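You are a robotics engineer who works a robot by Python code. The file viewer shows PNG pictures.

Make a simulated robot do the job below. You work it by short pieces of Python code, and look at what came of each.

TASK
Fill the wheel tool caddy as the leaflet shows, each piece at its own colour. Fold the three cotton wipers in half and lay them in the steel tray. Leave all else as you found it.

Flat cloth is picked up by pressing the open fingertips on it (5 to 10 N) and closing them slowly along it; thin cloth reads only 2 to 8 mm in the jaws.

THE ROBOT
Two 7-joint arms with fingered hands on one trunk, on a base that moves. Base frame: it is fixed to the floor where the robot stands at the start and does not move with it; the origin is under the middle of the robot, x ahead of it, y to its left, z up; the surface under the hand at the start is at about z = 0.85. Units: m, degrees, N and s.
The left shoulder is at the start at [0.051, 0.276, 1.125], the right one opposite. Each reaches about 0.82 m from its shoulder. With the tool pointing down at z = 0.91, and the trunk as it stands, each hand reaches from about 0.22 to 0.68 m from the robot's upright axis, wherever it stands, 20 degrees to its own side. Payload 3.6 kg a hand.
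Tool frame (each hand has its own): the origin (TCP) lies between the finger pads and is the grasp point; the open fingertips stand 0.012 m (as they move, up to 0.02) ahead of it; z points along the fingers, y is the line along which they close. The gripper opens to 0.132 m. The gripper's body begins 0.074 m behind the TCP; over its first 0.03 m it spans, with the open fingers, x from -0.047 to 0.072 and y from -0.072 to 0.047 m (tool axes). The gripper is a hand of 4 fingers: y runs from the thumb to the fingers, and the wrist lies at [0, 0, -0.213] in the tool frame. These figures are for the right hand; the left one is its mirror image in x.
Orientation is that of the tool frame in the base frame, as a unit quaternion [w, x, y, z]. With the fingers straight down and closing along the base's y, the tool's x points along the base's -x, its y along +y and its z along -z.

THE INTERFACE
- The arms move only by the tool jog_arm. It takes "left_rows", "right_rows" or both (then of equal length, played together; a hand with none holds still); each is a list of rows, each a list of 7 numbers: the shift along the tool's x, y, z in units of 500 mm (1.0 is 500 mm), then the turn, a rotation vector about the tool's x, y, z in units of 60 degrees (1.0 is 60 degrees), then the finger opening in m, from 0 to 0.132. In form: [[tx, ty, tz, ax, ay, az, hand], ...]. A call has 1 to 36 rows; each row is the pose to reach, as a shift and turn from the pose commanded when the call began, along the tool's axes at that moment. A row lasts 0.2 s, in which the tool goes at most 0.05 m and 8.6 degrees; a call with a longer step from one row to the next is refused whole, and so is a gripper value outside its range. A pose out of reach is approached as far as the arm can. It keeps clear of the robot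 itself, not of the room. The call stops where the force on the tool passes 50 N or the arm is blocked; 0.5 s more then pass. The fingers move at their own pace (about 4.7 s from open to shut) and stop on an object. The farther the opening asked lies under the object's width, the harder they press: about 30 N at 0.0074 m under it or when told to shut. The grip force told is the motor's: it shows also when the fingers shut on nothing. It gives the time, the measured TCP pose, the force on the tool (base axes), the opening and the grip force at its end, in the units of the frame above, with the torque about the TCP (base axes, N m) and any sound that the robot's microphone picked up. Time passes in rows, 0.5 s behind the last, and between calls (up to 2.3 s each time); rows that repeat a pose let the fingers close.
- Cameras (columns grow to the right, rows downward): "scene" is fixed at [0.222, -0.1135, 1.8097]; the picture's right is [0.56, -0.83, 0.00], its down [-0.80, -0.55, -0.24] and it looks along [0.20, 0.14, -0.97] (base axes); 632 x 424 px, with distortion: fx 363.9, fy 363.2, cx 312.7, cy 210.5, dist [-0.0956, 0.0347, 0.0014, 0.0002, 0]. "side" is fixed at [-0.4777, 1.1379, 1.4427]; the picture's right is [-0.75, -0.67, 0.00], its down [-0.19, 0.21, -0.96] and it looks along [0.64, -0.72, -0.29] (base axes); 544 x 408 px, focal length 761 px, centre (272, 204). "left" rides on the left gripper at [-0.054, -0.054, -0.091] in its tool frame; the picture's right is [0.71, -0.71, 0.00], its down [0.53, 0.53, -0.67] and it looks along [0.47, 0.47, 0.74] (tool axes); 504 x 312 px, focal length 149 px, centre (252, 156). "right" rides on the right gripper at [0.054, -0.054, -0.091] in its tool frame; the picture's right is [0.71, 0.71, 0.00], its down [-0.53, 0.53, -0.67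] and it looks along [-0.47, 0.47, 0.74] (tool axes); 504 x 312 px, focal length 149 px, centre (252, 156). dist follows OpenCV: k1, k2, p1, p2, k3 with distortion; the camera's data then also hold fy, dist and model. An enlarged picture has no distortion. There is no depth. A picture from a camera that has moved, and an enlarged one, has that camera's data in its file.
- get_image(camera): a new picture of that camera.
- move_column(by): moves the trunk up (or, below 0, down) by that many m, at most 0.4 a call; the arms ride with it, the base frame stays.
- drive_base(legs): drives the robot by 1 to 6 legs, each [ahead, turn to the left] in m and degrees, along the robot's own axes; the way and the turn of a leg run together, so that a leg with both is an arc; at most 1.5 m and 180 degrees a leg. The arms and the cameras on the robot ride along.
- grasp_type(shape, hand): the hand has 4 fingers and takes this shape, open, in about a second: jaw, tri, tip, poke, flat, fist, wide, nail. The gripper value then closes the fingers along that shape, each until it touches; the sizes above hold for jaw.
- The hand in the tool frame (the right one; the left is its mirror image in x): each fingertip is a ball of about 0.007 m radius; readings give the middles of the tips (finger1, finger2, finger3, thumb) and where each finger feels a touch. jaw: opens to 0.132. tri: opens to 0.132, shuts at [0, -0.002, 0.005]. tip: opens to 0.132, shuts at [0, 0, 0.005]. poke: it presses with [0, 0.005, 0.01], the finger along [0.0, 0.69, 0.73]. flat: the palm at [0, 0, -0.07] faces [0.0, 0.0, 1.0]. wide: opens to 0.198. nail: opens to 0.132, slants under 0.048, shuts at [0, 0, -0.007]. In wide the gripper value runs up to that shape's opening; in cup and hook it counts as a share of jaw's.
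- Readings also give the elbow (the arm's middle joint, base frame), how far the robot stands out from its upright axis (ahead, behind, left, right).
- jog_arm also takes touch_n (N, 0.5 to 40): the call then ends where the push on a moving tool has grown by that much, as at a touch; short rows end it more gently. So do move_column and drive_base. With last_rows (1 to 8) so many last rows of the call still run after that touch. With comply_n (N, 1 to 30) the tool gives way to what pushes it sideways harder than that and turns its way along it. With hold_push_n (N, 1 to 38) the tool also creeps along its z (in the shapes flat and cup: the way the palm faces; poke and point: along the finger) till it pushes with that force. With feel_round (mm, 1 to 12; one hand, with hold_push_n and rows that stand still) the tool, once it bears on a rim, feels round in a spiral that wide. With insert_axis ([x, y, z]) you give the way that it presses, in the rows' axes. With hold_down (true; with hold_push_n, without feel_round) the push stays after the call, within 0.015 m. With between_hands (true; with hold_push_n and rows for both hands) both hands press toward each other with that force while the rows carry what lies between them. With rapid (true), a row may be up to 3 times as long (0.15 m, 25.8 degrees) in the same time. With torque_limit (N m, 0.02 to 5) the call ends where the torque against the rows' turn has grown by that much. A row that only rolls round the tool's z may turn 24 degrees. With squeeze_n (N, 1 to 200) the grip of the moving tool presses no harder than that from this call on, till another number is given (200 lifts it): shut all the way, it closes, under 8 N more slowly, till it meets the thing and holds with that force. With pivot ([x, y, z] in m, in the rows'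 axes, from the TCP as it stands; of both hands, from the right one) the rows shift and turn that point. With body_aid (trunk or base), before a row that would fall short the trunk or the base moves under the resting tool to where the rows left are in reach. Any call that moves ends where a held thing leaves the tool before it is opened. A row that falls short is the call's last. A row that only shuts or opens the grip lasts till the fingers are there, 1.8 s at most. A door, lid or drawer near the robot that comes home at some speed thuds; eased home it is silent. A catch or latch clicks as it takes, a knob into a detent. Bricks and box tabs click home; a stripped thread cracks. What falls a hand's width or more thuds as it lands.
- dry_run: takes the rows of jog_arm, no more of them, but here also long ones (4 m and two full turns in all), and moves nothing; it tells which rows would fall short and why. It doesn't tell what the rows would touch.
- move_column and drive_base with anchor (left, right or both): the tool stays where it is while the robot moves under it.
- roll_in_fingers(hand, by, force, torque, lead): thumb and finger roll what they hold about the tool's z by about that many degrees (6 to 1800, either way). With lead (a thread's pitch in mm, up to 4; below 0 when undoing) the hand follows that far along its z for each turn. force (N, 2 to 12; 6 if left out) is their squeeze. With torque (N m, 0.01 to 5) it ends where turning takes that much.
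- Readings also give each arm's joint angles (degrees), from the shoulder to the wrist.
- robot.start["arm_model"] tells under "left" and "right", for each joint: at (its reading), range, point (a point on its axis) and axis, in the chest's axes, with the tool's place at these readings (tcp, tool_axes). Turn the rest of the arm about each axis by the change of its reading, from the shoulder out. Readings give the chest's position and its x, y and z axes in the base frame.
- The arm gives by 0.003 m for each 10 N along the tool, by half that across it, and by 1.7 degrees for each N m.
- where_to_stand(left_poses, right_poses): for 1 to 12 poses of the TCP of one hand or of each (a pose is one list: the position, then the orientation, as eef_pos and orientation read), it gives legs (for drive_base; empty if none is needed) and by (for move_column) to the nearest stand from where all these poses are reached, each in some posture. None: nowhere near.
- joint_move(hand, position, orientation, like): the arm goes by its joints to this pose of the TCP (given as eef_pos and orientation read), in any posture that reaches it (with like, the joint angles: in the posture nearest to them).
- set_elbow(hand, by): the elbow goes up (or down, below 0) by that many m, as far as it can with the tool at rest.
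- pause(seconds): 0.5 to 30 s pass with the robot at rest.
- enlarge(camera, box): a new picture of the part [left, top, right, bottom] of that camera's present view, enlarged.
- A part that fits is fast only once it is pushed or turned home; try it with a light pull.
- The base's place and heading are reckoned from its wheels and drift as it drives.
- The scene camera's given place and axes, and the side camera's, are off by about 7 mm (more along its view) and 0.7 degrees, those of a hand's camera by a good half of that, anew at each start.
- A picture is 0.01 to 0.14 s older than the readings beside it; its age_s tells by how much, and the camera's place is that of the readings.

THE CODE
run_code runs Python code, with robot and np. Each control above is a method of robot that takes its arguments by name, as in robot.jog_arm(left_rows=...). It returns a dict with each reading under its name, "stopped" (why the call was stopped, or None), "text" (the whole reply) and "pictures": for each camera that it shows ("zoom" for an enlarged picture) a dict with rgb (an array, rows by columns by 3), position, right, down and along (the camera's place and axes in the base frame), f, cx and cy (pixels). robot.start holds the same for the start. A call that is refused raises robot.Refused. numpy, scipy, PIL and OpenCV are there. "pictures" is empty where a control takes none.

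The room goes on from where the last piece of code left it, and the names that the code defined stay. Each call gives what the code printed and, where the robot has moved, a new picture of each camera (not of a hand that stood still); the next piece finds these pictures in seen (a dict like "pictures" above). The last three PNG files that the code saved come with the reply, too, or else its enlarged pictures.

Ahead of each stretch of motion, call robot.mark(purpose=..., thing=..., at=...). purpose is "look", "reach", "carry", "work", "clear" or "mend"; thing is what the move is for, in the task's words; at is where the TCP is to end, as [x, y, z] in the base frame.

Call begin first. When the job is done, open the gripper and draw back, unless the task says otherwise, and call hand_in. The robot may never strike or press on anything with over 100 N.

Request:
begin()

```text
The code runs in /workdir/runs/start0.
t: 0.0
left_eef_pos: [0.4145, 0.0394, 1.0514]
left_orientation: [0.001, 0.004, 1.0, 0.0]
left_contact_force: [0.0, 0.0, 0.0]
left_wrist_torque: [0.0, 0.0, 0.0]
left_width: 0.1319
left_grasp_force: 0.2
left_shape: jaw
left_fingertips: [[-0.0726, 0.0001, 0.0053], [-0.0008, 0.0724, 0.0038], [0.0732, 0.0001, 0.005], [0.0001, -0.0725, 0.0049]]
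left_joint angles: [101.3, 33.7, -62.6, 93.3, -76.5, 101.9, -7.1]
left_elbow: [0.352, 0.3149, 1.2]
right_eef_pos: [0.3601, -0.3282, 0.9999]
right_orientation: [0.001, 0.003, 1.0, -0.003]
right_contact_force: [0.0, 0.0, 0.0]
right_wrist_torque: [0.0, 0.0, 0.0]
right_width: 0.1319
right_grasp_force: 0.1
right_shape: jaw
right_fingertips: [[0.0721, -0.0008, 0.0051], [-0.0004, 0.0724, 0.0051], [-0.0718, -0.0003, 0.0053], [0.0003, -0.0725, 0.0053]]
right_joint angles: [67.5, 83.9, -43.3, 125.1, -75.1, 100.3, 149.6]
right_elbow: [0.19, -0.5553, 1.1567]
trunk travel left (down, up): [-0.38, 0.296]
robot x, y, heading: [-0.0032, -0.001, 0.1]
stands out: [0.5, 0.25, 0.38, 0.62]
chest position: [0.0109, -0.0001, 1.1024]
chest axes: [[0.9989, 0.0, -0.0479], [0.0, 1.0, 0.0], [0.0479, 0.0, 0.9989]]
at 0 s; pictures: scene, right, left, side
```

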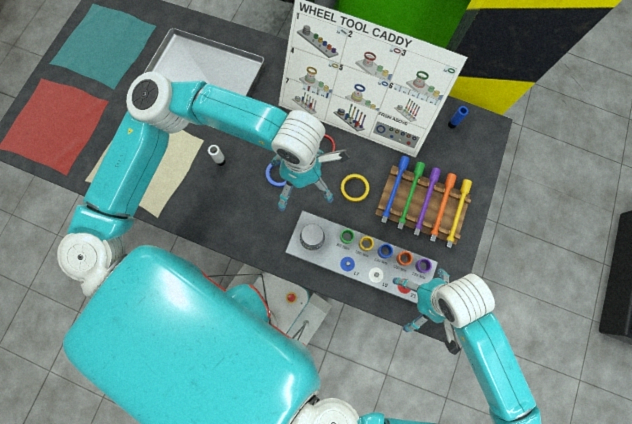

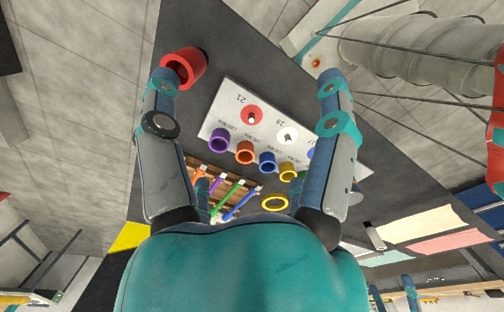

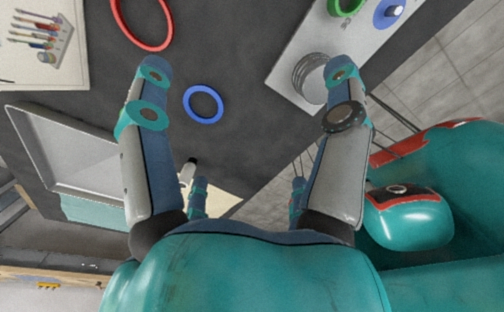

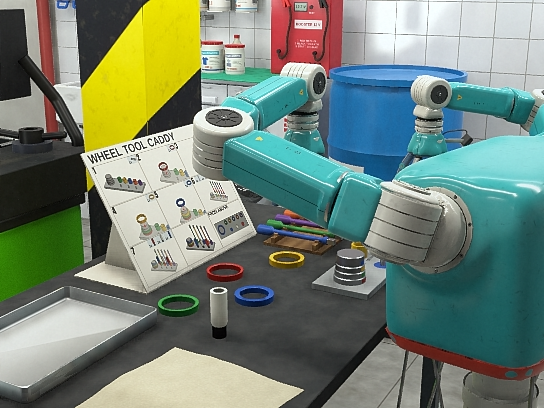

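```python
from PIL import Image
import json
def save(rgb,name,scale=1):
    im=Image.fromarray(np.asarray(rgb).astype(np.uint8))
    if scale!=1: im=im.resize((int(im.width*scale),int(im.height*scale)),Image.LANCZOS)
    im.save(name)
r=robot.enlarge(camera='scene',box=[270,0,480,185])
print(r['text'])
print({k:(v if k!='rgb' else v.shape) for k,v in r['pictures']['zoom'].items()})
save(r['pictures']['zoom']['rgb'],'a.png')
r=robot.enlarge(camera='side',box=[75,125,265,300])
save(r['pictures']['zoom']['rgb'],'b.png')
r=robot.enlarge(camera='scene',box=[270,140,490,320])
save(r['pictures']['zoom']['rgb'],'c.png')
print(robot.start.keys())
print(robot.start['arm_model'])
```

```text
2.15 times; it has an f, cx and cy of its own
{'position': array([ 0.222 , -0.1135,  1.8097]), 'right': array([ 0.5644, -0.8255,  0.    ]), 'down': array([-0.8012, -0.5478, -0.2408]), 'along': array([ 0.1988,  0.1359, -0.9706]), 'f': 782.6, 'cx': 174.7, 'cy': 476.3, 'age_s': 0.019, 'rgb': (421, 632, 3)}
dict_keys(['stopped', 'text', 't', 'left_eef_pos', 'left_orientation', 'left_contact_force', 'left_wrist_torque', 'left_width', 'left_grasp_force', 'left_shape', 'left_fingertips', 'left_joint angles', 'left_elbow', 'right_eef_pos', 'right_orientation', 'right_contact_force', 'right_wrist_torque', 'right_width', 'right_grasp_force', 'right_shape', 'right_fingertips', 'right_joint angles', 'right_elbow', 'trunk travel left (down, up)', 'robot x, y, heading', 'stands out', 'chest position', 'chest axes', 'pictures', 'arm_model'])
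{'left': {'at': [101.31, 33.68, -62.56, 93.26, -76.51, 101.92, -7.15], 'range': [[-66.0, 170.0], [-23.0, 147.0], [-147.0, 147.0], [2.0, 144.0], [-164.0, 164.0], [-115.0, 115.0], [-172.0, 172.0]], 'point': [[0.0189, 0.2146, 0.0015], [0.0386, 0.2755, 0.0244], [0.1266, 0.2957, 0.0492], [0.3365, 0.3148, 0.1136], [0.3736, 0.2299, 0.1412], [0.3937, 0.0396, 0.1828], [0.3965, 0.0396, 0.1278]], 'axis': [[0.0003, -0.9554, -0.2955], [-0.197, -0.2897, 0.9366], [-0.94, -0.2156, -0.2644], [0.3032, -0.1726, -0.9372], [-0.1027, 0.9718, -0.2122], [0.992, 0.1159, 0.0507], [-0.0511, 0.0, 0.9987]], 'slides': [False, False, False, False, False, False, False], 'tcp': [0.4046, 0.0396, -0.0299], 'tool_axes': [[-0.9987, 0.0085, -0.0511], [0.0085, 1.0, 0.0004], [0.0511, 0.0, -0.9987]]}, 'right': {'at': [67.52, 83.88, -43.34, 125.08, -75.13, 100.28, 149.56], 'range': [[-66.0, 170.0], [-23.0, 147.0], [-147.0, 147.0], [2.0, 144.0], [-164.0, 164.0], [-115.0, 115.0], [-172.0, 172.0]], 'point': [[0.0189, -0.2145, 0.0015], [0.0375, -0.2789, 0.0134], [0.0717, -0.3652, 0.0253], [0.1766, -0.5553, 0.0627], [0.2453, -0.4928, 0.0897], [0.342, -0.327, 0.1286], [0.3447, -0.3273, 0.0737]], 'axis': [[-0.0003, -0.9553, 0.2956], [-0.3816, -0.2731, -0.8831], [0.3655, -0.9221, 0.1272], [-0.3556, -0.012, 0.9346], [0.4938, 0.8465, 0.1988], [-0.8582, 0.5113, -0.0454], [0.0497, -0.0053, -0.9988]], 'slides': [False, False, False, False, False, False, False], 'tcp': [0.3526, -0.3281, -0.084], 'tool_axes': [[-0.9988, 0.0054, -0.0497], [0.0057, 1.0, -0.005], [0.0497, -0.0053, -0.9988]]}}
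at 0 s; pictures: a.png, b.png, c.png
```

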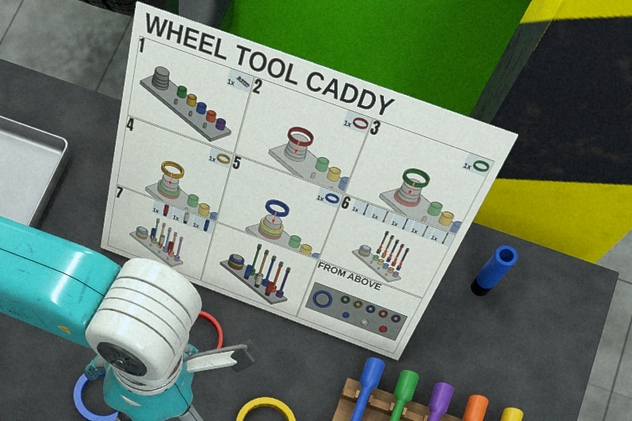

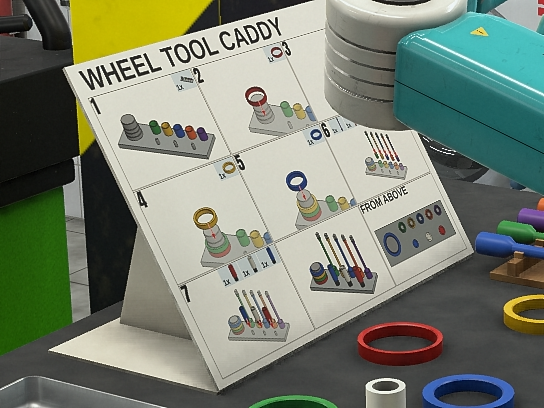

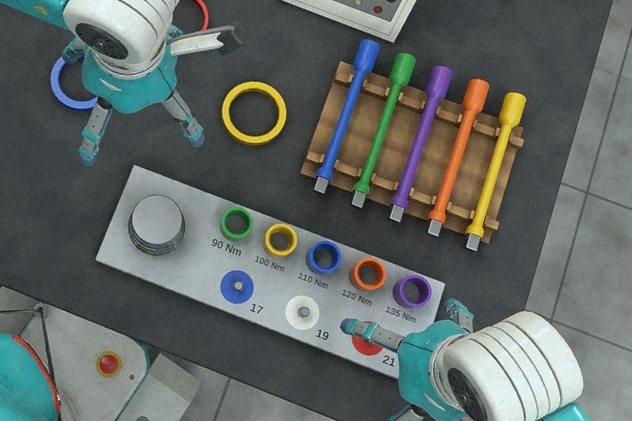

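```python
def zoom(cam,box,name=None):
    r=robot.enlarge(camera=cam,box=box)
    p=r['pictures']['zoom']
    if name: save(p['rgb'],name,1.6)
    return p
zoom('scene',[280,15,380,85],'a.png')
zoom('scene',[360,40,460,110],'b.png')
zoom('scene',[325,85,435,160],'c.png')
```

```text
at 0 s; pictures: a.png, b.png, c.png
```

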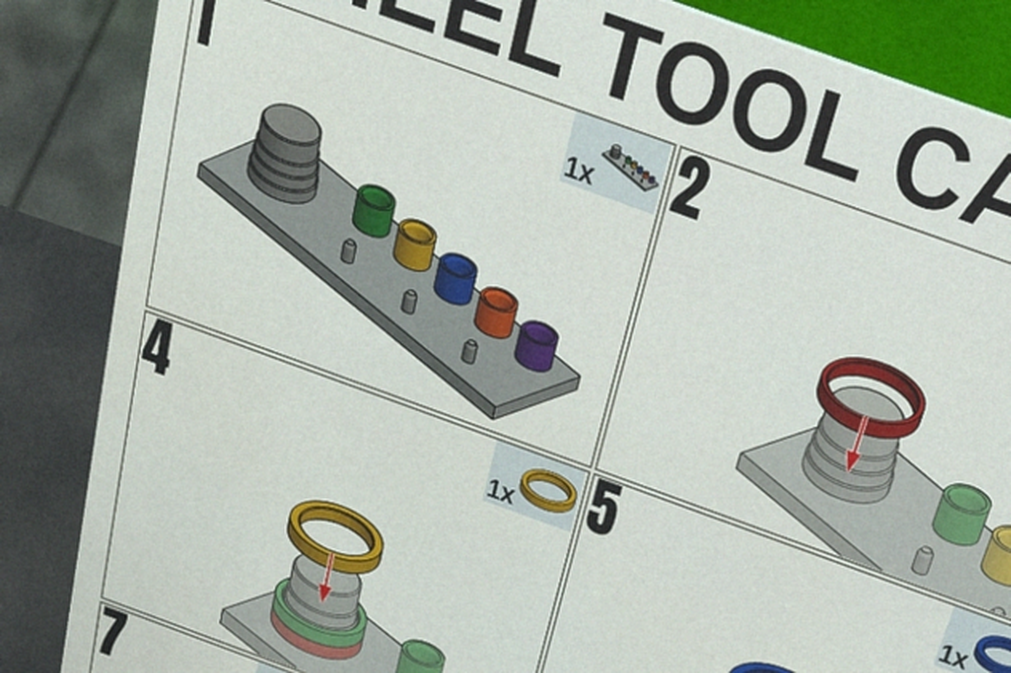

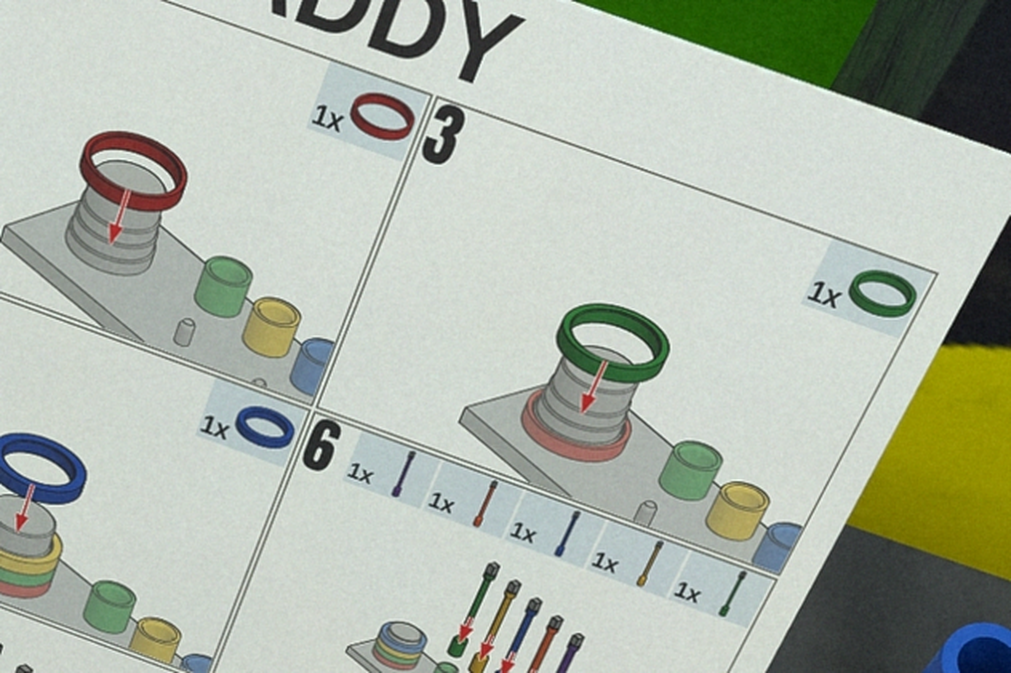

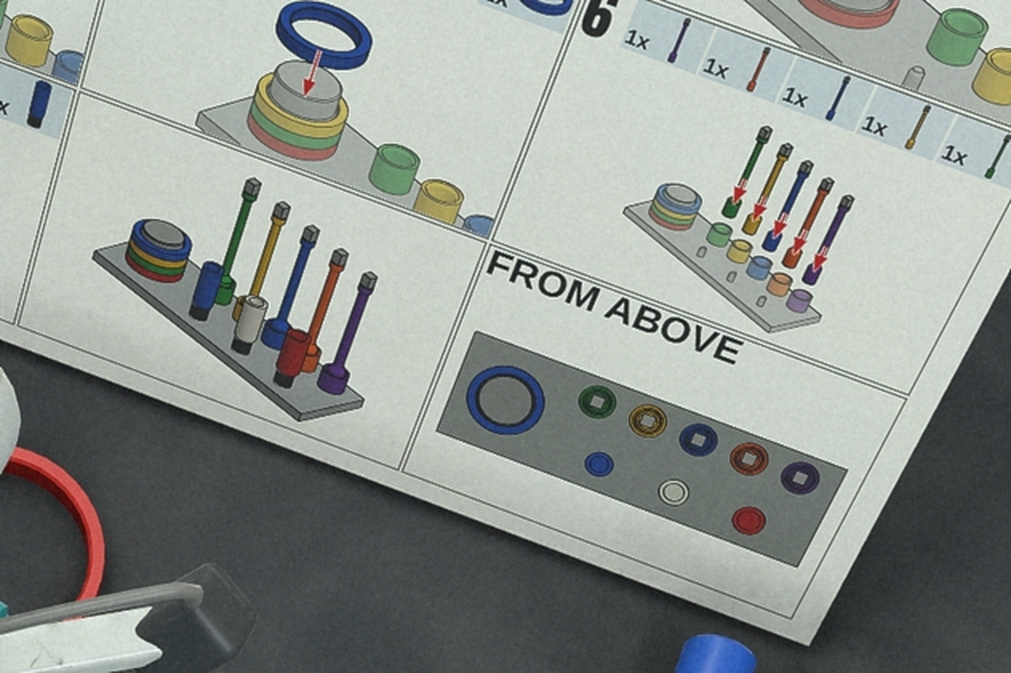

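```python
zoom('side',[130,225,210,285],'a.png')
zoom('side',[175,185,255,255],'b.png')
zoom('scene',[275,65,355,130],'c.png')
```

```text
at 0 s; pictures: a.png, b.png, c.png
```

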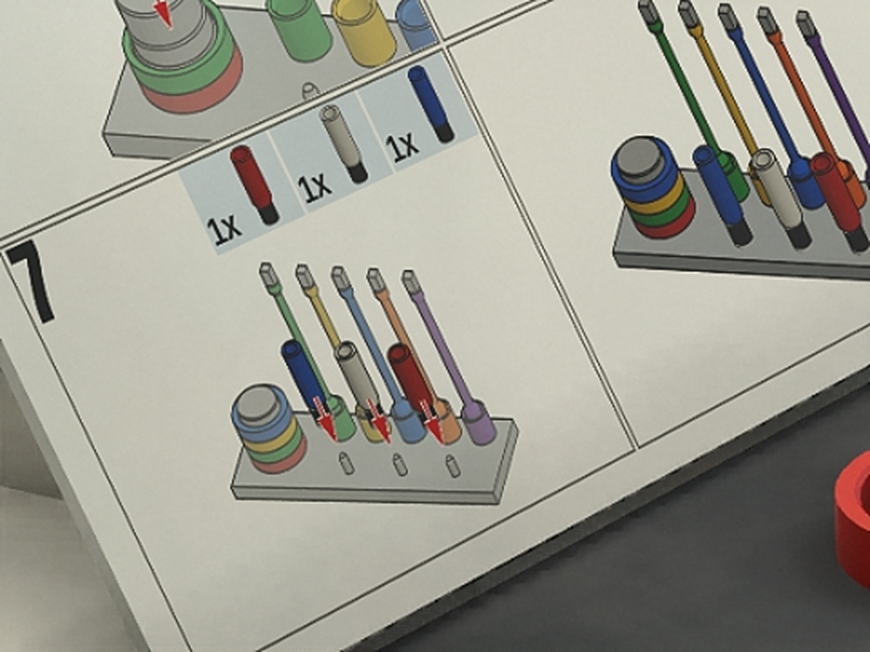

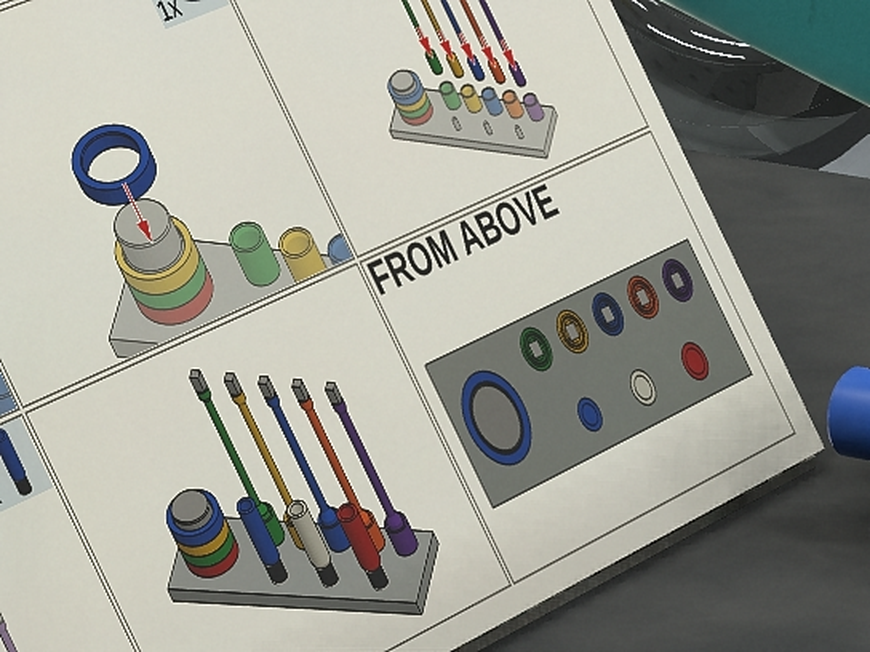

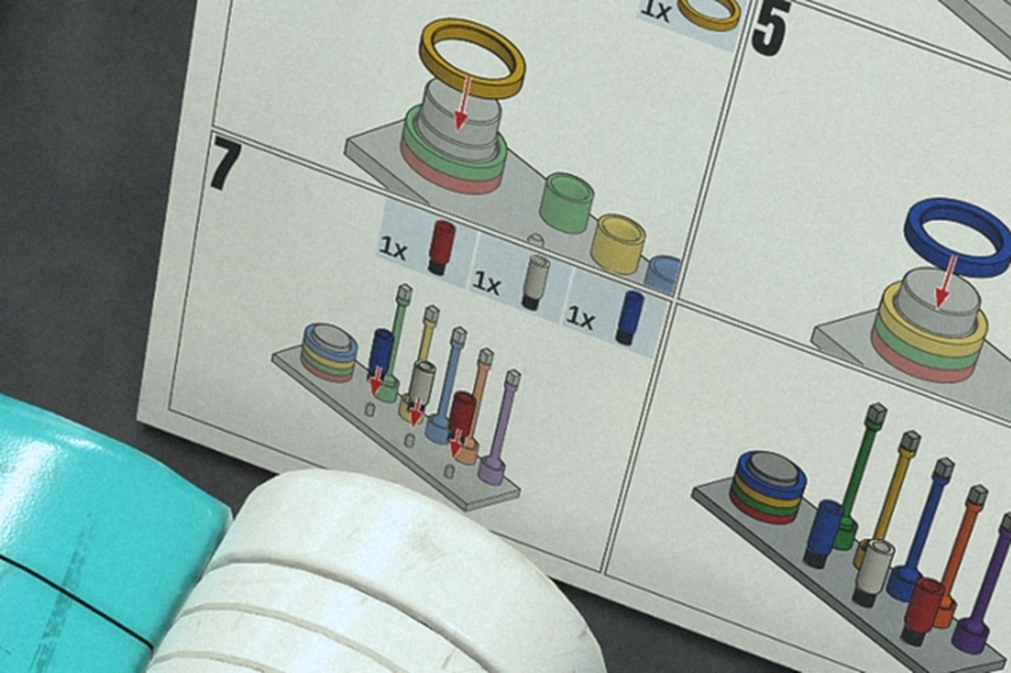

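```python
Z={}
Z['caddy']=zoom('scene',[280,200,400,300],'a.png')
Z['sticks']=zoom('scene',[365,145,490,255],'b.png')
Z['sring']=zoom('side',[145,240,400,345],'c.png')
for k,p in Z.items(): print(k,{a:(v if a!='rgb' else v.shape) for a,v in p.items()})
for k,p in robot.start['pictures'].items(): print(k,{a:(v if a!='rgb' else v.shape) for a,v in p.items()})
```

```text
caddy {'position': array([ 0.222 , -0.1135,  1.8097]), 'right': array([ 0.5644, -0.8255,  0.    ]), 'down': array([-0.8012, -0.5478, -0.2408]), 'along': array([ 0.1988,  0.1359, -0.9706]), 'f': 1515.6, 'cx': 200.8, 'cy': 44.3, 'age_s': 0.019, 'rgb': (421, 632, 3)}
sticks {'position': array([ 0.222 , -0.1135,  1.8097]), 'right': array([ 0.5644, -0.8255,  0.    ]), 'down': array([-0.8012, -0.5478, -0.2408]), 'along': array([ 0.1988,  0.1359, -0.9706]), 'f': 1358.7, 'cx': -121.2, 'cy': 251.6, 'age_s': 0.019, 'rgb': (421, 632, 3)}
sring {'position': array([-0.4777,  1.1379,  1.4427]), 'right': array([-0.7464, -0.6655,  0.    ]), 'down': array([-0.1905,  0.2137, -0.9581]), 'along': array([ 0.6376, -0.7152, -0.2863]), 'f': 1624.2, 'cx': 270.9, 'cy': 15.2, 'age_s': 0.031, 'rgb': (408, 544, 3)}
scene {'position': array([ 0.222 , -0.1135,  1.8097]), 'right': array([ 0.5644, -0.8255,  0.    ]), 'down': array([-0.8012, -0.5478, -0.2408]), 'along': array([ 0.1988,  0.1359, -0.9706]), 'f': 363.9, 'cx': 312.7, 'cy': 210.5, 'fy': 363.2, 'dist': array([-0.0956,  0.0347,  0.0014,  0.0002,  0.    ]), 'model': 'radial', 'age_s': 0.019, 'rgb': (424, 632, 3)}
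right {'position': array([ 0.3052, -0.3804,  1.0907]), 'right': array([-0.7026,  0.7115, -0.0042]), 'down': array([0.5294, 0.5267, 0.665 ]), 'along': array([ 0.4754,  0.465 , -0.7468]), 'f': 149.1, 'cx': 252.0, 'cy': 156.0, 'age_s': 0.047, 'rgb': (312, 504, 3)}
left {'position': array([ 0.467 , -0.0155,  1.1426]), 'right': array([-7.137e-01, -7.005e-01, -5.000e-04]), 'down': array([-0.5219,  0.5314,  0.6673]), 'along': array([-0.4671,  0.4765, -0.7449]), 'f': 149.1, 'cx': 252.0, 'cy': 156.0, 'age_s': 0.047, 'rgb': (312, 504, 3)}
side {'position': array([-0.4777,  1.1379,  1.4427]), 'right': array([-0.7464, -0.6655,  0.    ]), 'down': array([-0.1905,  0.2137, -0.9581]), 'along': array([ 0.6376, -0.7152, -0.2863]), 'f': 761.3, 'cx': 272.0, 'cy': 204.0, 'age_s': 0.031, 'rgb': (408, 544, 3)}
at 0 s; pictures: a.png, b.png, c.png
```

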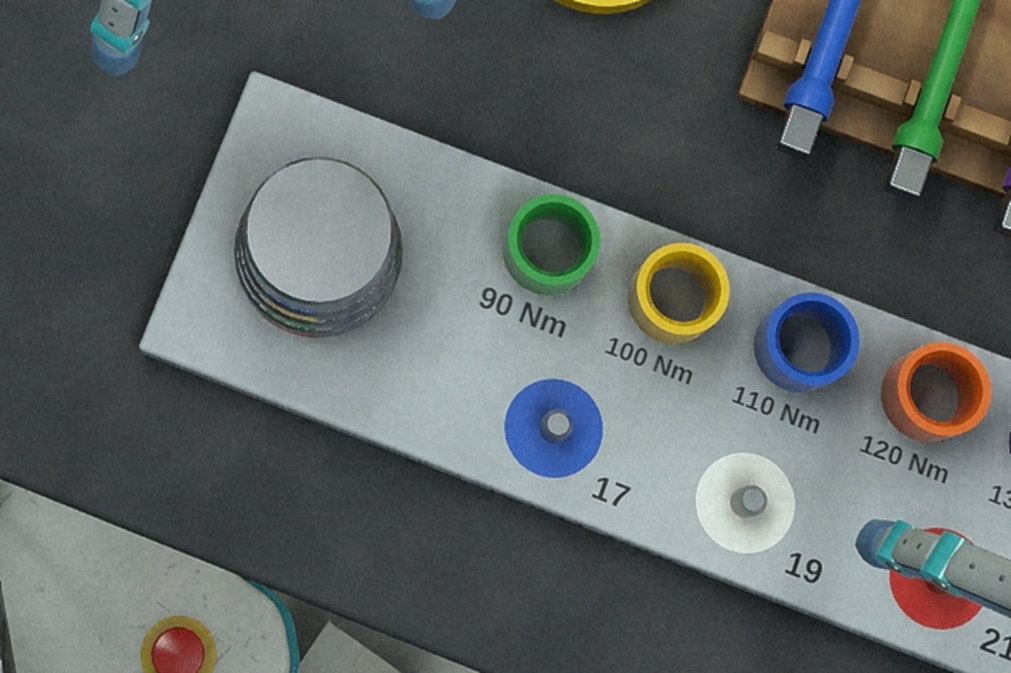

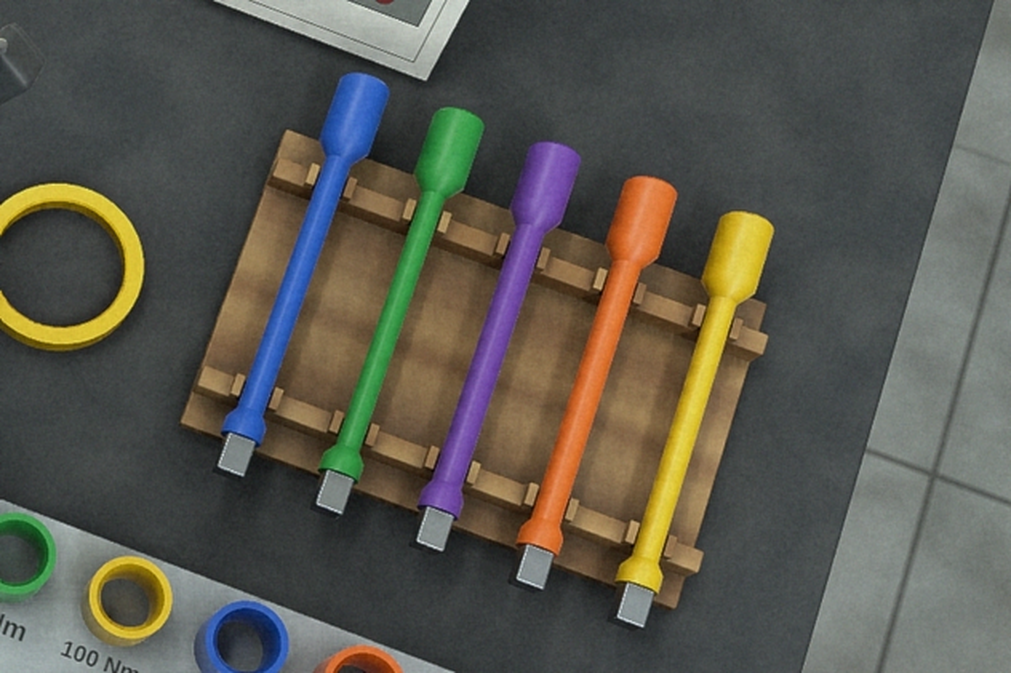

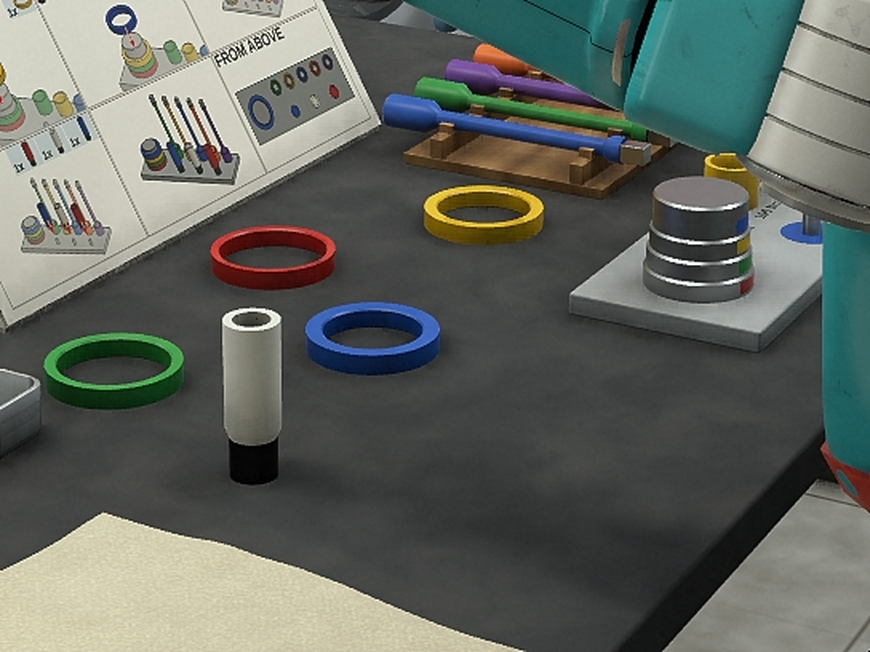

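```python
import cv2
from scipy.spatial.transform import Rotation as Rot
from scipy.optimize import least_squares
np.set_printoptions(precision=4,suppress=True,linewidth=160)
def camR(p):
    R=np.array([p['right'],p['down'],p['along']],float).T
    U,_,V=np.linalg.svd(R); return U@V
def ray(p,u,v):
    if 'dist' in p:
        K=np.array([[p['f'],0,p['cx']],[0,p.get('fy',p['f']),p['cy']],[0,0,1]])
        x,y=cv2.undistortPoints(np.array([[[u,v]]],float),K,np.array(p['dist'],float)).ravel()
    else:
        x=(u-p['cx'])/p['f']; y=(v-p['cy'])/p['f']
    d=camR(p)@np.array([x,y,1.]); return np.array(p['position'],float),d/np.linalg.norm(d)
def onz(p,u,v,z=0.85):
    o,d=ray(p,u,v); return o+d*(z-o[2])/d[2]
def proj(p,P):
    P=np.asarray(P,float); c=(P-p['position'])@camR(p)
    x=c[...,0]/c[...,2]; y=c[...,1]/c[...,2]
    if 'dist' in p:
        k1,k2,p1,p2,k3=p['dist']; r2=x*x+y*y; s=1+k1*r2+k2*r2**2+k3*r2**3
        x,y=x*s+2*p1*x*y+p2*(r2+2*x*x), y*s+p1*(r2+2*y*y)+2*p2*x*y
    return np.stack([p['f']*x+p['cx'],p.get('fy',p['f'])*y+p['cy']],-1)
def tri(*obs):
    A=np.zeros((3,3));b=np.zeros(3);rs=[]
    for p,u,v in obs:
        o,d=ray(p,u,v);M=np.eye(3)-np.outer(d,d);A+=M;b+=M@o;rs.append((o,M))
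    X=np.linalg.solve(A,b)
    return X,[round(float(np.linalg.norm(M@(X-o))),4) for o,M in rs]
def topview(ps,x0,x1,y0,y1,z=0.85,res=0.001,grid=0.05,name=None):
    # up = +x, left = +y
    if isinstance(ps,dict): ps=[ps]
    xs=np.arange(x1,x0,-res); ys=np.arange(y1,y0,-res)
    X,Y=np.meshgrid(xs,ys,indexing='ij'); P=np.stack([X,Y,np.full_like(X,z)],-1)
    out=np.zeros(X.shape+(3,),np.uint8)
    for p in ps:
        uv=proj(p,P).astype(np.float32)
        im=cv2.remap(np.ascontiguousarray(p['rgb']).astype(np.uint8),uv[...,0],uv[...,1],cv2.INTER_CUBIC)
        h,w=p['rgb'].shape[:2]
        m=(uv[...,0]>1)&(uv[...,0]<w-2)&(uv[...,1]>1)&(uv[...,1]<h-2)&(((P-p['position'])@camR(p))[...,2]>0)
        out[m]=im[m]
    if grid:
        ov=out.copy()
        for gx in np.arange(np.ceil(x0/grid)*grid,x1,grid):
            r_=int(round((x1-gx)/res)); cv2.line(ov,(0,r_),(out.shape[1],r_),(255,255,0),1)
        for gy in np.arange(np.ceil(y0/grid)*grid,y1,grid):
            c_=int(round((y1-gy)/res)); cv2.line(ov,(c_,0),(c_,out.shape[0]),(255,255,0),1)
        out=cv2.addWeighted(out,0.75,ov,0.25,0)
        for gx in np.arange(np.ceil(x0/grid)*grid,x1,grid):
            r_=int(round((x1-gx)/res)); cv2.putText(out,'%.2f'%gx,(2,r_-2),0,0.4,(255,255,0),1)
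        for gy in np.arange(np.ceil(y0/grid)*grid,y1,grid):
            c_=int(round((y1-gy)/res)); cv2.putText(out,'%.2f'%gy,(c_+2,12),0,0.4,(255,255,0),1)
    if name: Image.fromarray(out).save(name)
    return out
S0=robot.start['pictures']
def tiles(cam,boxes): return [zoom(cam,b) for b in boxes]
T0=tiles('scene',[[x,y,x+210,y+140] for x in (0,140,280,420) for y in (0,110,220)])
topview([S0['scene']]+T0,0.1,0.95,-0.55,1.05,res=0.0012,name='a.png');
topview([S0['side']],0.1,0.95,-0.55,1.05,res=0.0012,name='b.png');
```

```text
at 0 s; pictures: a.png, b.png
```

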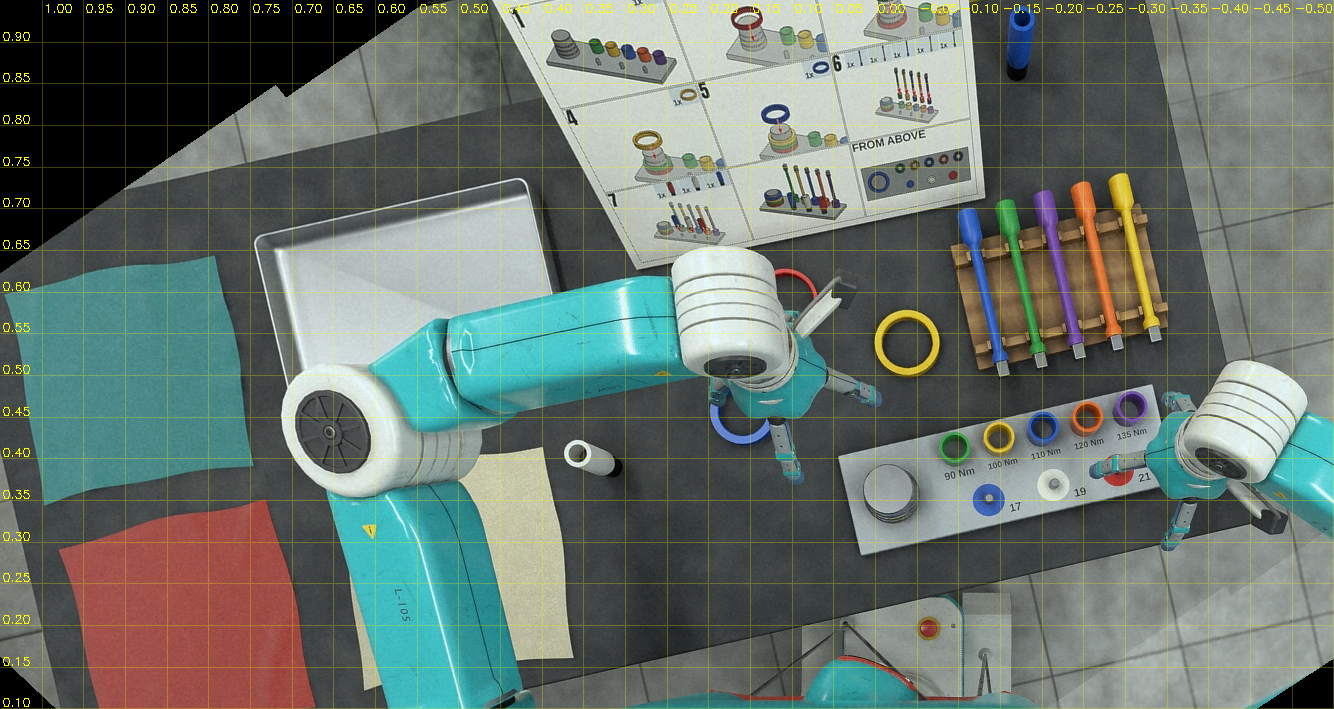

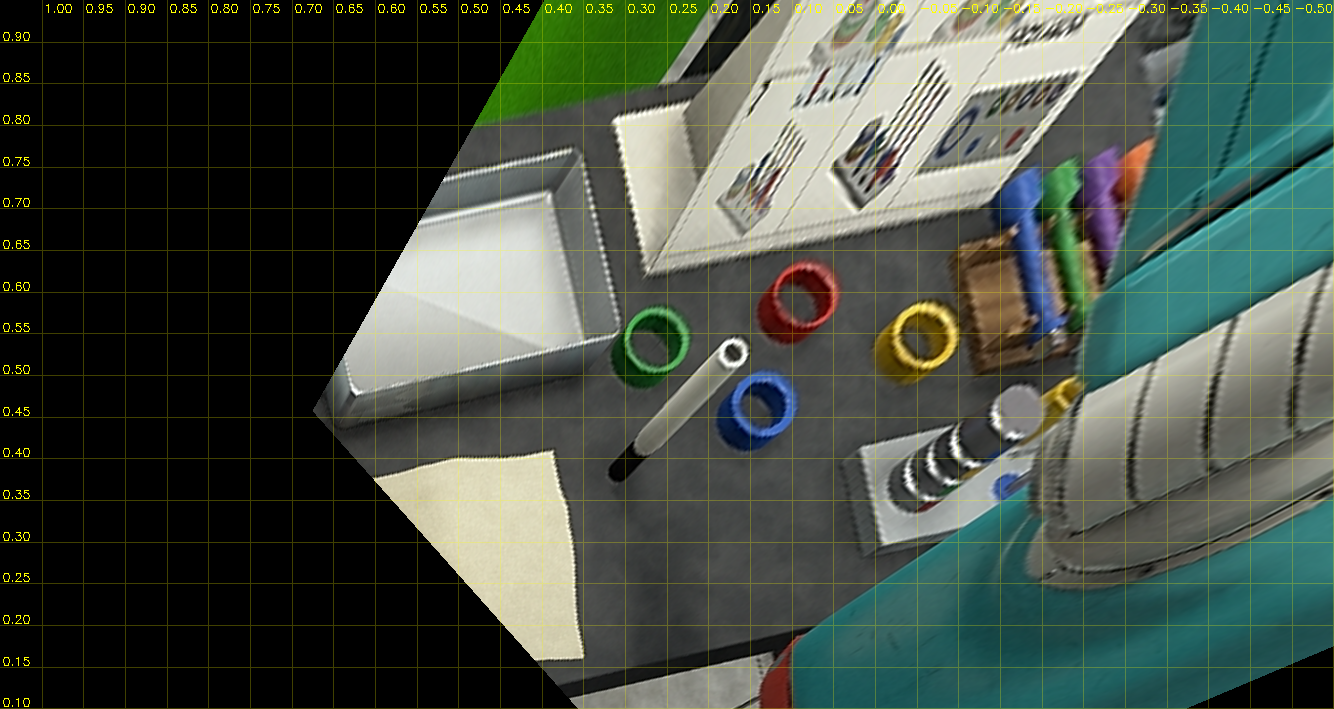

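```python
Z['r1']=zoom('right',[140,30,340,180],'a.png')
Z['r2']=zoom('right',[170,120,330,230],'b.png')
Z['l1']=zoom('left',[90,0,400,200],'c.png')
```

```text
at 0 s; pictures: a.png, b.png, c.png
```

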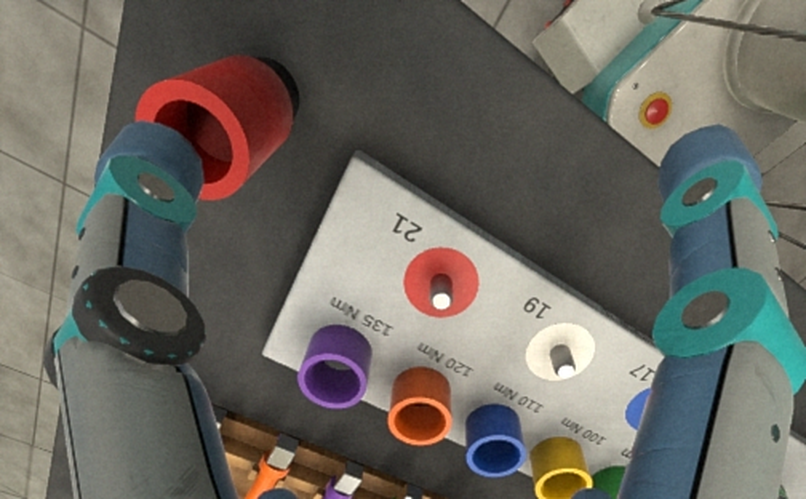

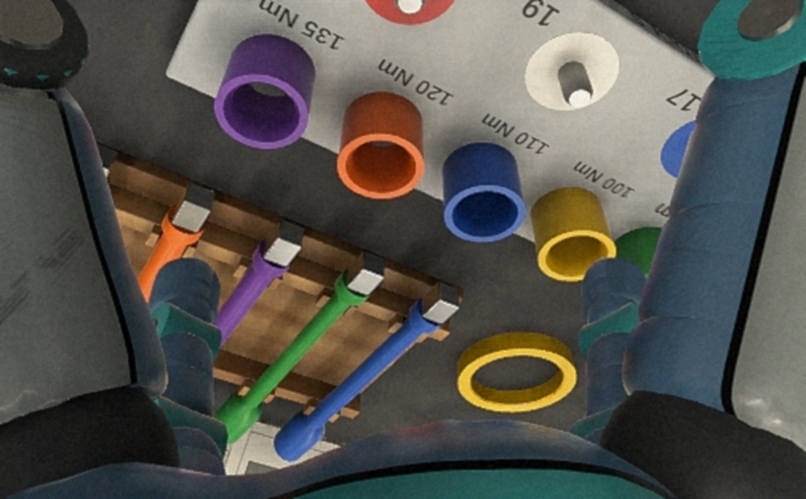

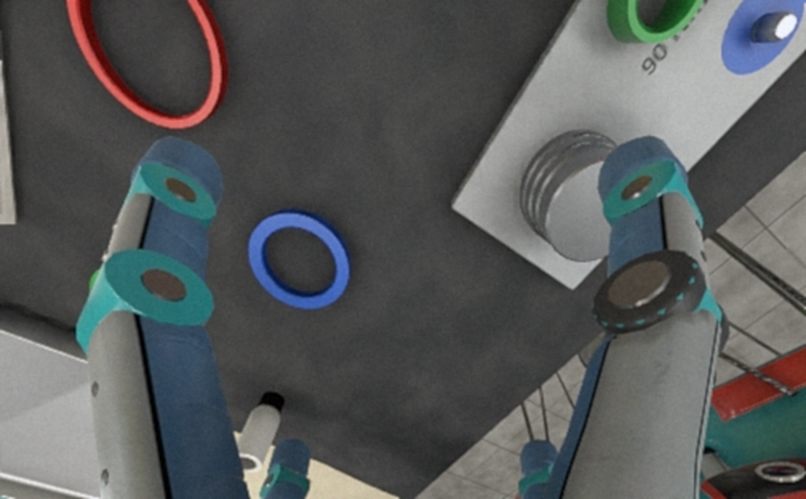

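```python
def zat(cam,P,w,name=None,base=None):
    p=base if base is not None else robot.get_image(camera=cam)['pictures'][cam]
    h_,w_=p['rgb'].shape[:2]
    u,v=proj(p,P); hh=w*h_/w_
    u=min(max(u,w/2),w_-w/2); v=min(max(v,hh/2),h_-hh/2)
    return zoom(cam,[int(round(u-w/2)),int(round(v-hh/2)),int(round(u+w/2)),int(round(v+hh/2))],name)
def montage(ims,name,cols=2,scale=1.0):
    ims=[np.asarray(i['rgb'] if isinstance(i,dict) else i).astype(np.uint8) for i in ims]
    H=max(i.shape[0] for i in ims);W=max(i.shape[1] for i in ims)
    rows=(len(ims)+cols-1)//cols
    out=np.zeros((H*rows,W*cols,3),np.uint8)
    for k,i in enumerate(ims): out[(k//cols)*H:(k//cols)*H+i.shape[0],(k%cols)*W:(k%cols)*W+i.shape[1]]=i
    save(out,name,scale)
Z['s_post']=zat('side',[0.355,-0.02,0.88],80,'a.png',S0['side'])
Z['s_red']=zat('side',[0.59,0.11,0.855],80,None,S0['side'])
Z['s_green']=zat('side',[0.53,0.28,0.855],80,None,S0['side'])
Z['s_yellow']=zat('side',[0.54,-0.03,0.855],80,None,S0['side'])
Z['s_blue']=zat('side',[0.455,0.16,0.855],80,None,S0['side'])
Z['s_white']=zat('side',[0.385,0.305,0.89],90,None,S0['side'])
Z['s_rack']=zat('side',[0.6,-0.13,0.88],100,'c.png',S0['side'])
montage([Z['s_red'],Z['s_green'],Z['s_yellow'],Z['s_blue'],Z['s_white']],'b.png',3)
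```

```text
at 0 s; pictures: a.png, c.png, b.png
```

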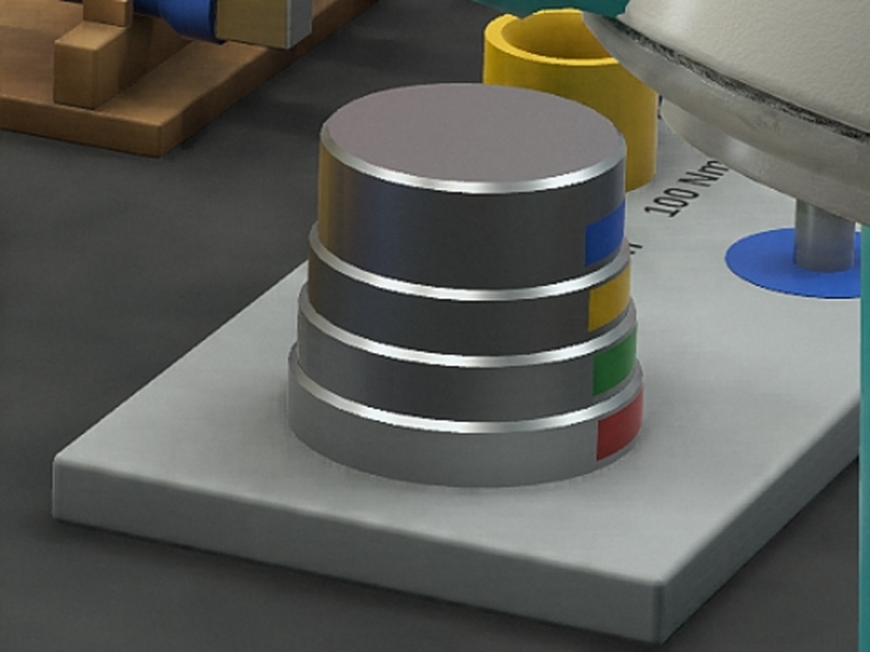

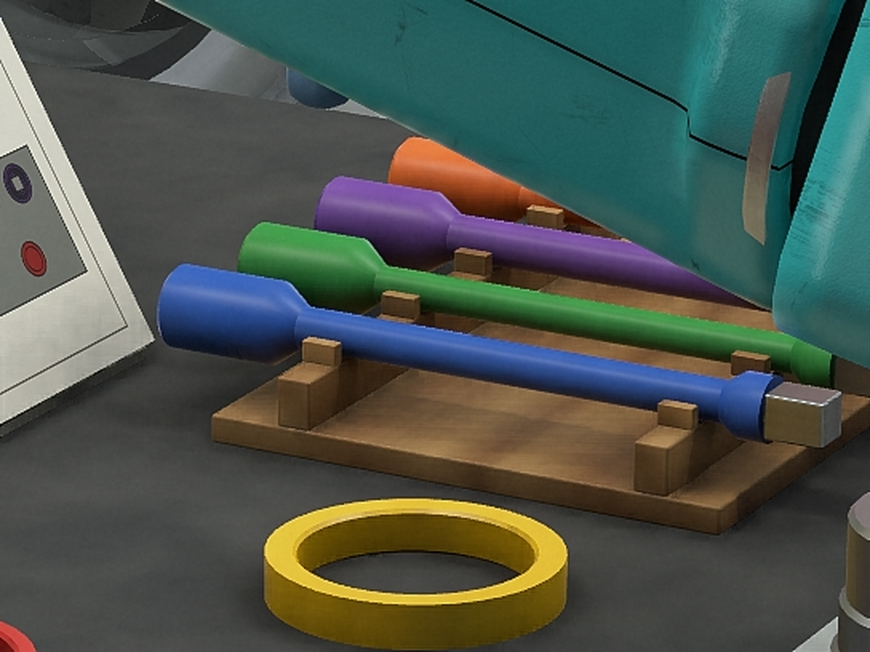

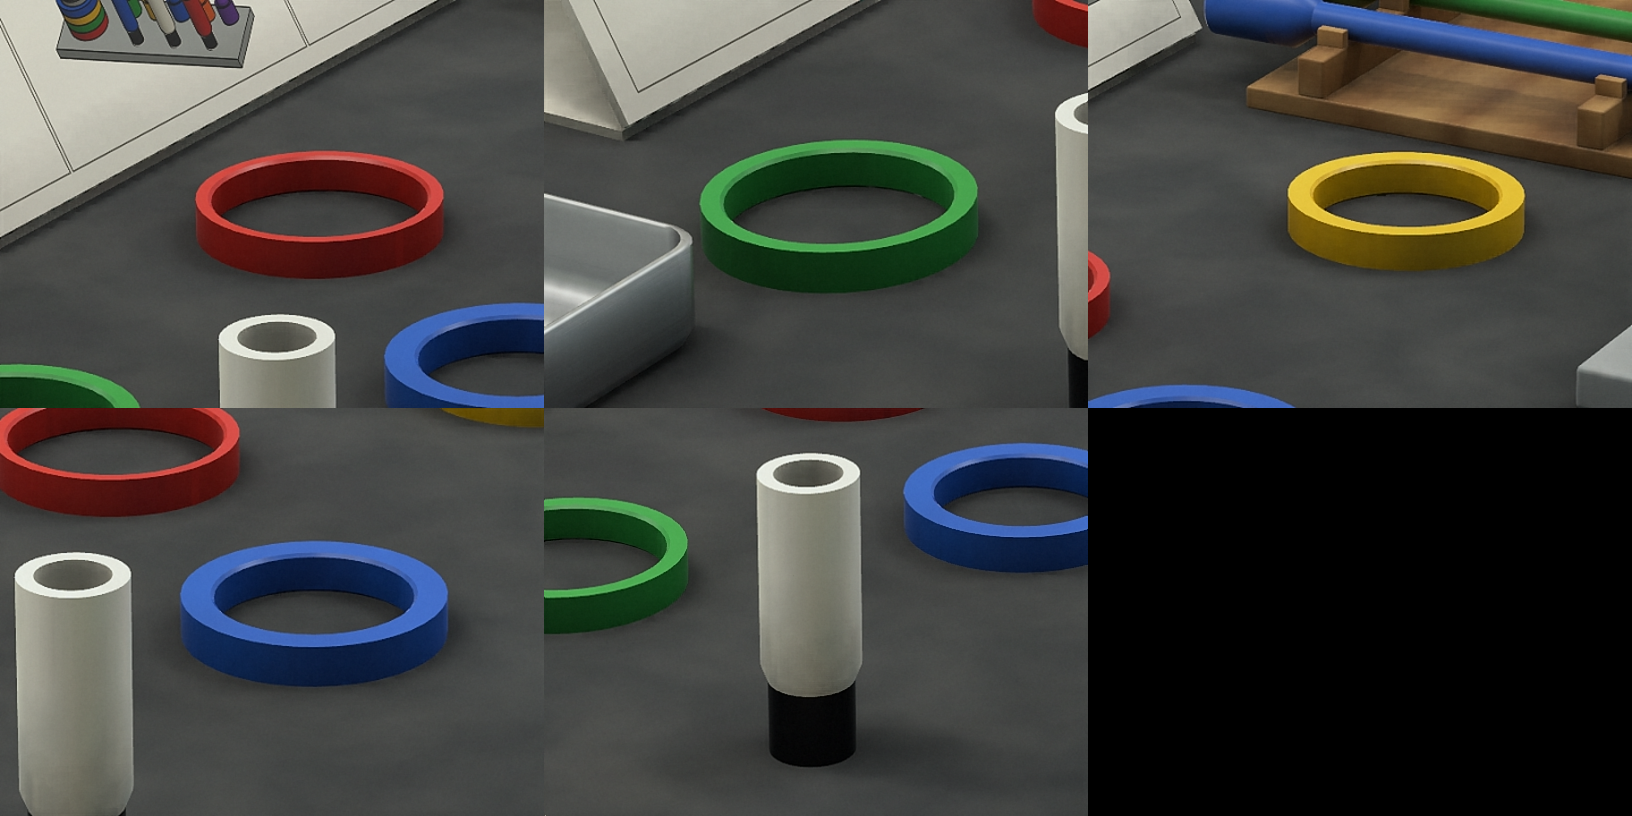

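```python
def hgt(p,uv_bot,uv_top,zb=0.85):
    B=onz(p,*uv_bot,zb); o,d=ray(p,*uv_top)
    t=np.dot(B[:2]-o[:2],d[:2])/np.dot(d[:2],d[:2]); return B,(o+t*d)[2]-zb
p=Z['s_post'];k=1/1.6
print('plate',hgt(p,(658*k,643*k),(658*k,585*k)))
zb=0.862
for v in (432,366,300,193,184): print('step',hgt(p,(470*k,487*k),(470*k,v*k),zb))
for (a,b,v,z) in [(288,644,410,0.862),(298,637,325,0.875),(308,631,255,0.887),(319,626,140,0.916)]:
    A=onz(p,a*k,v*k,z);B=onz(p,b*k,v*k,z);print('dia',np.linalg.norm(A-B),(A+B)/2)
p=Z['s_red']; print('red',hgt(p,(320,278),(320,242)))
for nm,(a,b,v) in dict(red=(196,444,195),green=(700-544,978-544,194),yellow=(1288-1088,1525-1088,192),blue=(181,447,594-408)).items():
    p=Z['s_'+nm];A=onz(p,a,v,0.861);B=onz(p,b,v,0.861);print(nm,np.linalg.norm(A-B),(A+B)/2)
for nm,(a,b,v) in dict(red=(211,428,199),green=(724-544,954-544,199),yellow=(1312-1088,1500-1088,195),blue=(214,414,598-408)).items():
    p=Z['s_'+nm];A=onz(p,a,v,0.860);B=onz(p,b,v,0.860);print(nm,'ID',np.linalg.norm(A-B),(A+B)/2)
p=Z['s_white']
print('white',hgt(p,(812-544,767-408),(808-544,493-408)),hgt(p,(812-544,767-408),(811-544,697-408)))
for a,b,v,z in [(757,860,473,0.935),(773,843,473,0.935),(769,856,748,0.85)]:
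    A=onz(p,a-544,v-408,z);B=onz(p,b-544,v-408,z);print(np.linalg.norm(A-B),(A+B)/2)
p=Z['s_rack']
print('rack',hgt(p,(718*k,534*k),(718*k,511*k)))
print('rail',hgt(p,(668*k,494*k),(668*k,447*k),0.856))
p=Z['sticks']
for nm,a,b in [('blue',(234,473),(366,75)),('green',(331,512),(463,110)),('purple',(431,549),(557,144)),('orange',(531,587),(652,178)),('yellow',(632,625),(749,213))]:
    A=onz(p,a[0]*k,a[1]*k,0.885);B=onz(p,b[0]*k,b[1]*k,0.885);print(nm,A,B,np.linalg.norm(A-B),np.degrees(np.arctan2(*(B-A)[[1,0]])))
print('thick',np.linalg.norm(onz(p,523*k,178*k,0.88)-onz(p,575*k,192*k,0.88)))
p=Z['caddy']
for nm,c,ro,ri in [('green',(553,239),46,35),('yellow',(682,289),46,35),('blue',(812,339),46,35),('orange',(944,388),46,35)]:
    A=onz(p,c[0]*k,c[1]*k,0.892);print(nm,A,2*np.linalg.norm(onz(p,(c[0]+ro)*k,c[1]*k,0.892)-A),2*np.linalg.norm(onz(p,(c[0]+ri)*k,c[1]*k,0.892)-A))
print('post',onz(p,319*k,230*k,0.916),'pegs',onz(p,554*k,428*k,0.862),onz(p,745*k,503*k,0.862))
print('plate corners',onz(p,252*k,72*k,0.862),onz(p,140*k,347*k,0.862))
```

```text
plate (array([0.2791, 0.0148, 0.85  ]), np.float64(0.011006036464994429))
step (array([0.3287, 0.0031, 0.862 ]), np.float64(0.010646672868234841))
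step (array([0.3287, 0.0031, 0.862 ]), np.float64(0.023366088856530354))
step (array([0.3287, 0.0031, 0.862 ]), np.float64(0.03602418520325612))
step (array([0.3287, 0.0031, 0.862 ]), np.float64(0.05641647349597034))
step (array([0.3287, 0.0031, 0.862 ]), np.float64(0.05812447524535358))
dia 0.06562718422507725 [ 0.3509 -0.0261  0.862 ]
dia 0.06271574034969542 [ 0.3566 -0.0337  0.875 ]
dia 0.059799618230149766 [ 0.3594 -0.0376  0.887 ]
dia 0.05592423702871062 [ 0.3496 -0.0236  0.916 ]
red (array([0.5466, 0.1319, 0.85  ]), np.float64(0.011515571618729403))
red 0.07552608325195993 [0.5742 0.1041 0.861 ]
green 0.07613102042761793 [0.5215 0.2792 0.861 ]
yellow 0.07537466251689097 [ 0.5263 -0.0364  0.861 ]
blue 0.07495435490466022 [0.4453 0.1539 0.861 ]
red ID 0.0660663691445141 [0.5738 0.1047 0.86  ]
green ID 0.06295239463280333 [0.5207 0.2799 0.86  ]
yellow ID 0.05979967984444004 [ 0.5263 -0.0363  0.86  ]
blue ID 0.05634892616659233 [0.445  0.1543 0.86  ]
white (array([0.3735, 0.3181, 0.85  ]), np.float64(0.08363451815900447)) (array([0.3735, 0.3181, 0.85  ]), np.float64(0.02166311304797086))
0.0287558879004848 [0.3807 0.31   0.935 ]
0.019542836488374224 [0.3808 0.3101 0.935 ]
0.02476692177014232 [0.3819 0.3097 0.85  ]
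rack (array([ 0.4956, -0.1187,  0.85  ]), np.float64(0.006234492769151445))
rail (array([ 0.5134, -0.1205,  0.856 ]), np.float64(0.012786266232053478))
blue [ 0.4903 -0.1554  0.885 ] [ 0.6821 -0.1077  0.885 ] 0.19759790473346225 13.961351771084944
green [ 0.4993 -0.1991  0.885 ] [ 0.6923 -0.1528  0.885 ] 0.19846906684130727 13.512952316163604
purple [ 0.5097 -0.2431  0.885 ] [ 0.7021 -0.1961  0.885 ] 0.19802206969985714 13.74330663586957
orange [ 0.5197 -0.2869  0.885 ] [ 0.712  -0.2394  0.885 ] 0.19815674826690033 13.88113707761482
yellow [ 0.5298 -0.3307  0.885 ] [ 0.722  -0.2833  0.885 ] 0.19799524174363112 13.849617618850635
thick 0.02389968474587288
green [ 0.4053 -0.0958  0.892 ] 0.0352654596120837 0.026832413716516606
yellow [ 0.4169 -0.1469  0.892 ] 0.03508902923316256 0.026698173222850428
blue [ 0.4285 -0.1979  0.892 ] 0.03491435568396522 0.02656526944727308
orange [ 0.4408 -0.2488  0.892 ] 0.03474485593080248 0.026436302255227338
post [ 0.354  -0.0222  0.916 ] pegs [ 0.3491 -0.1361  0.862 ] [ 0.3666 -0.2126  0.862 ]
plate corners [0.4   0.042 0.862] [0.2841 0.0149 0.862 ]
at 0 s; pictures: none, as the robot has not moved
```

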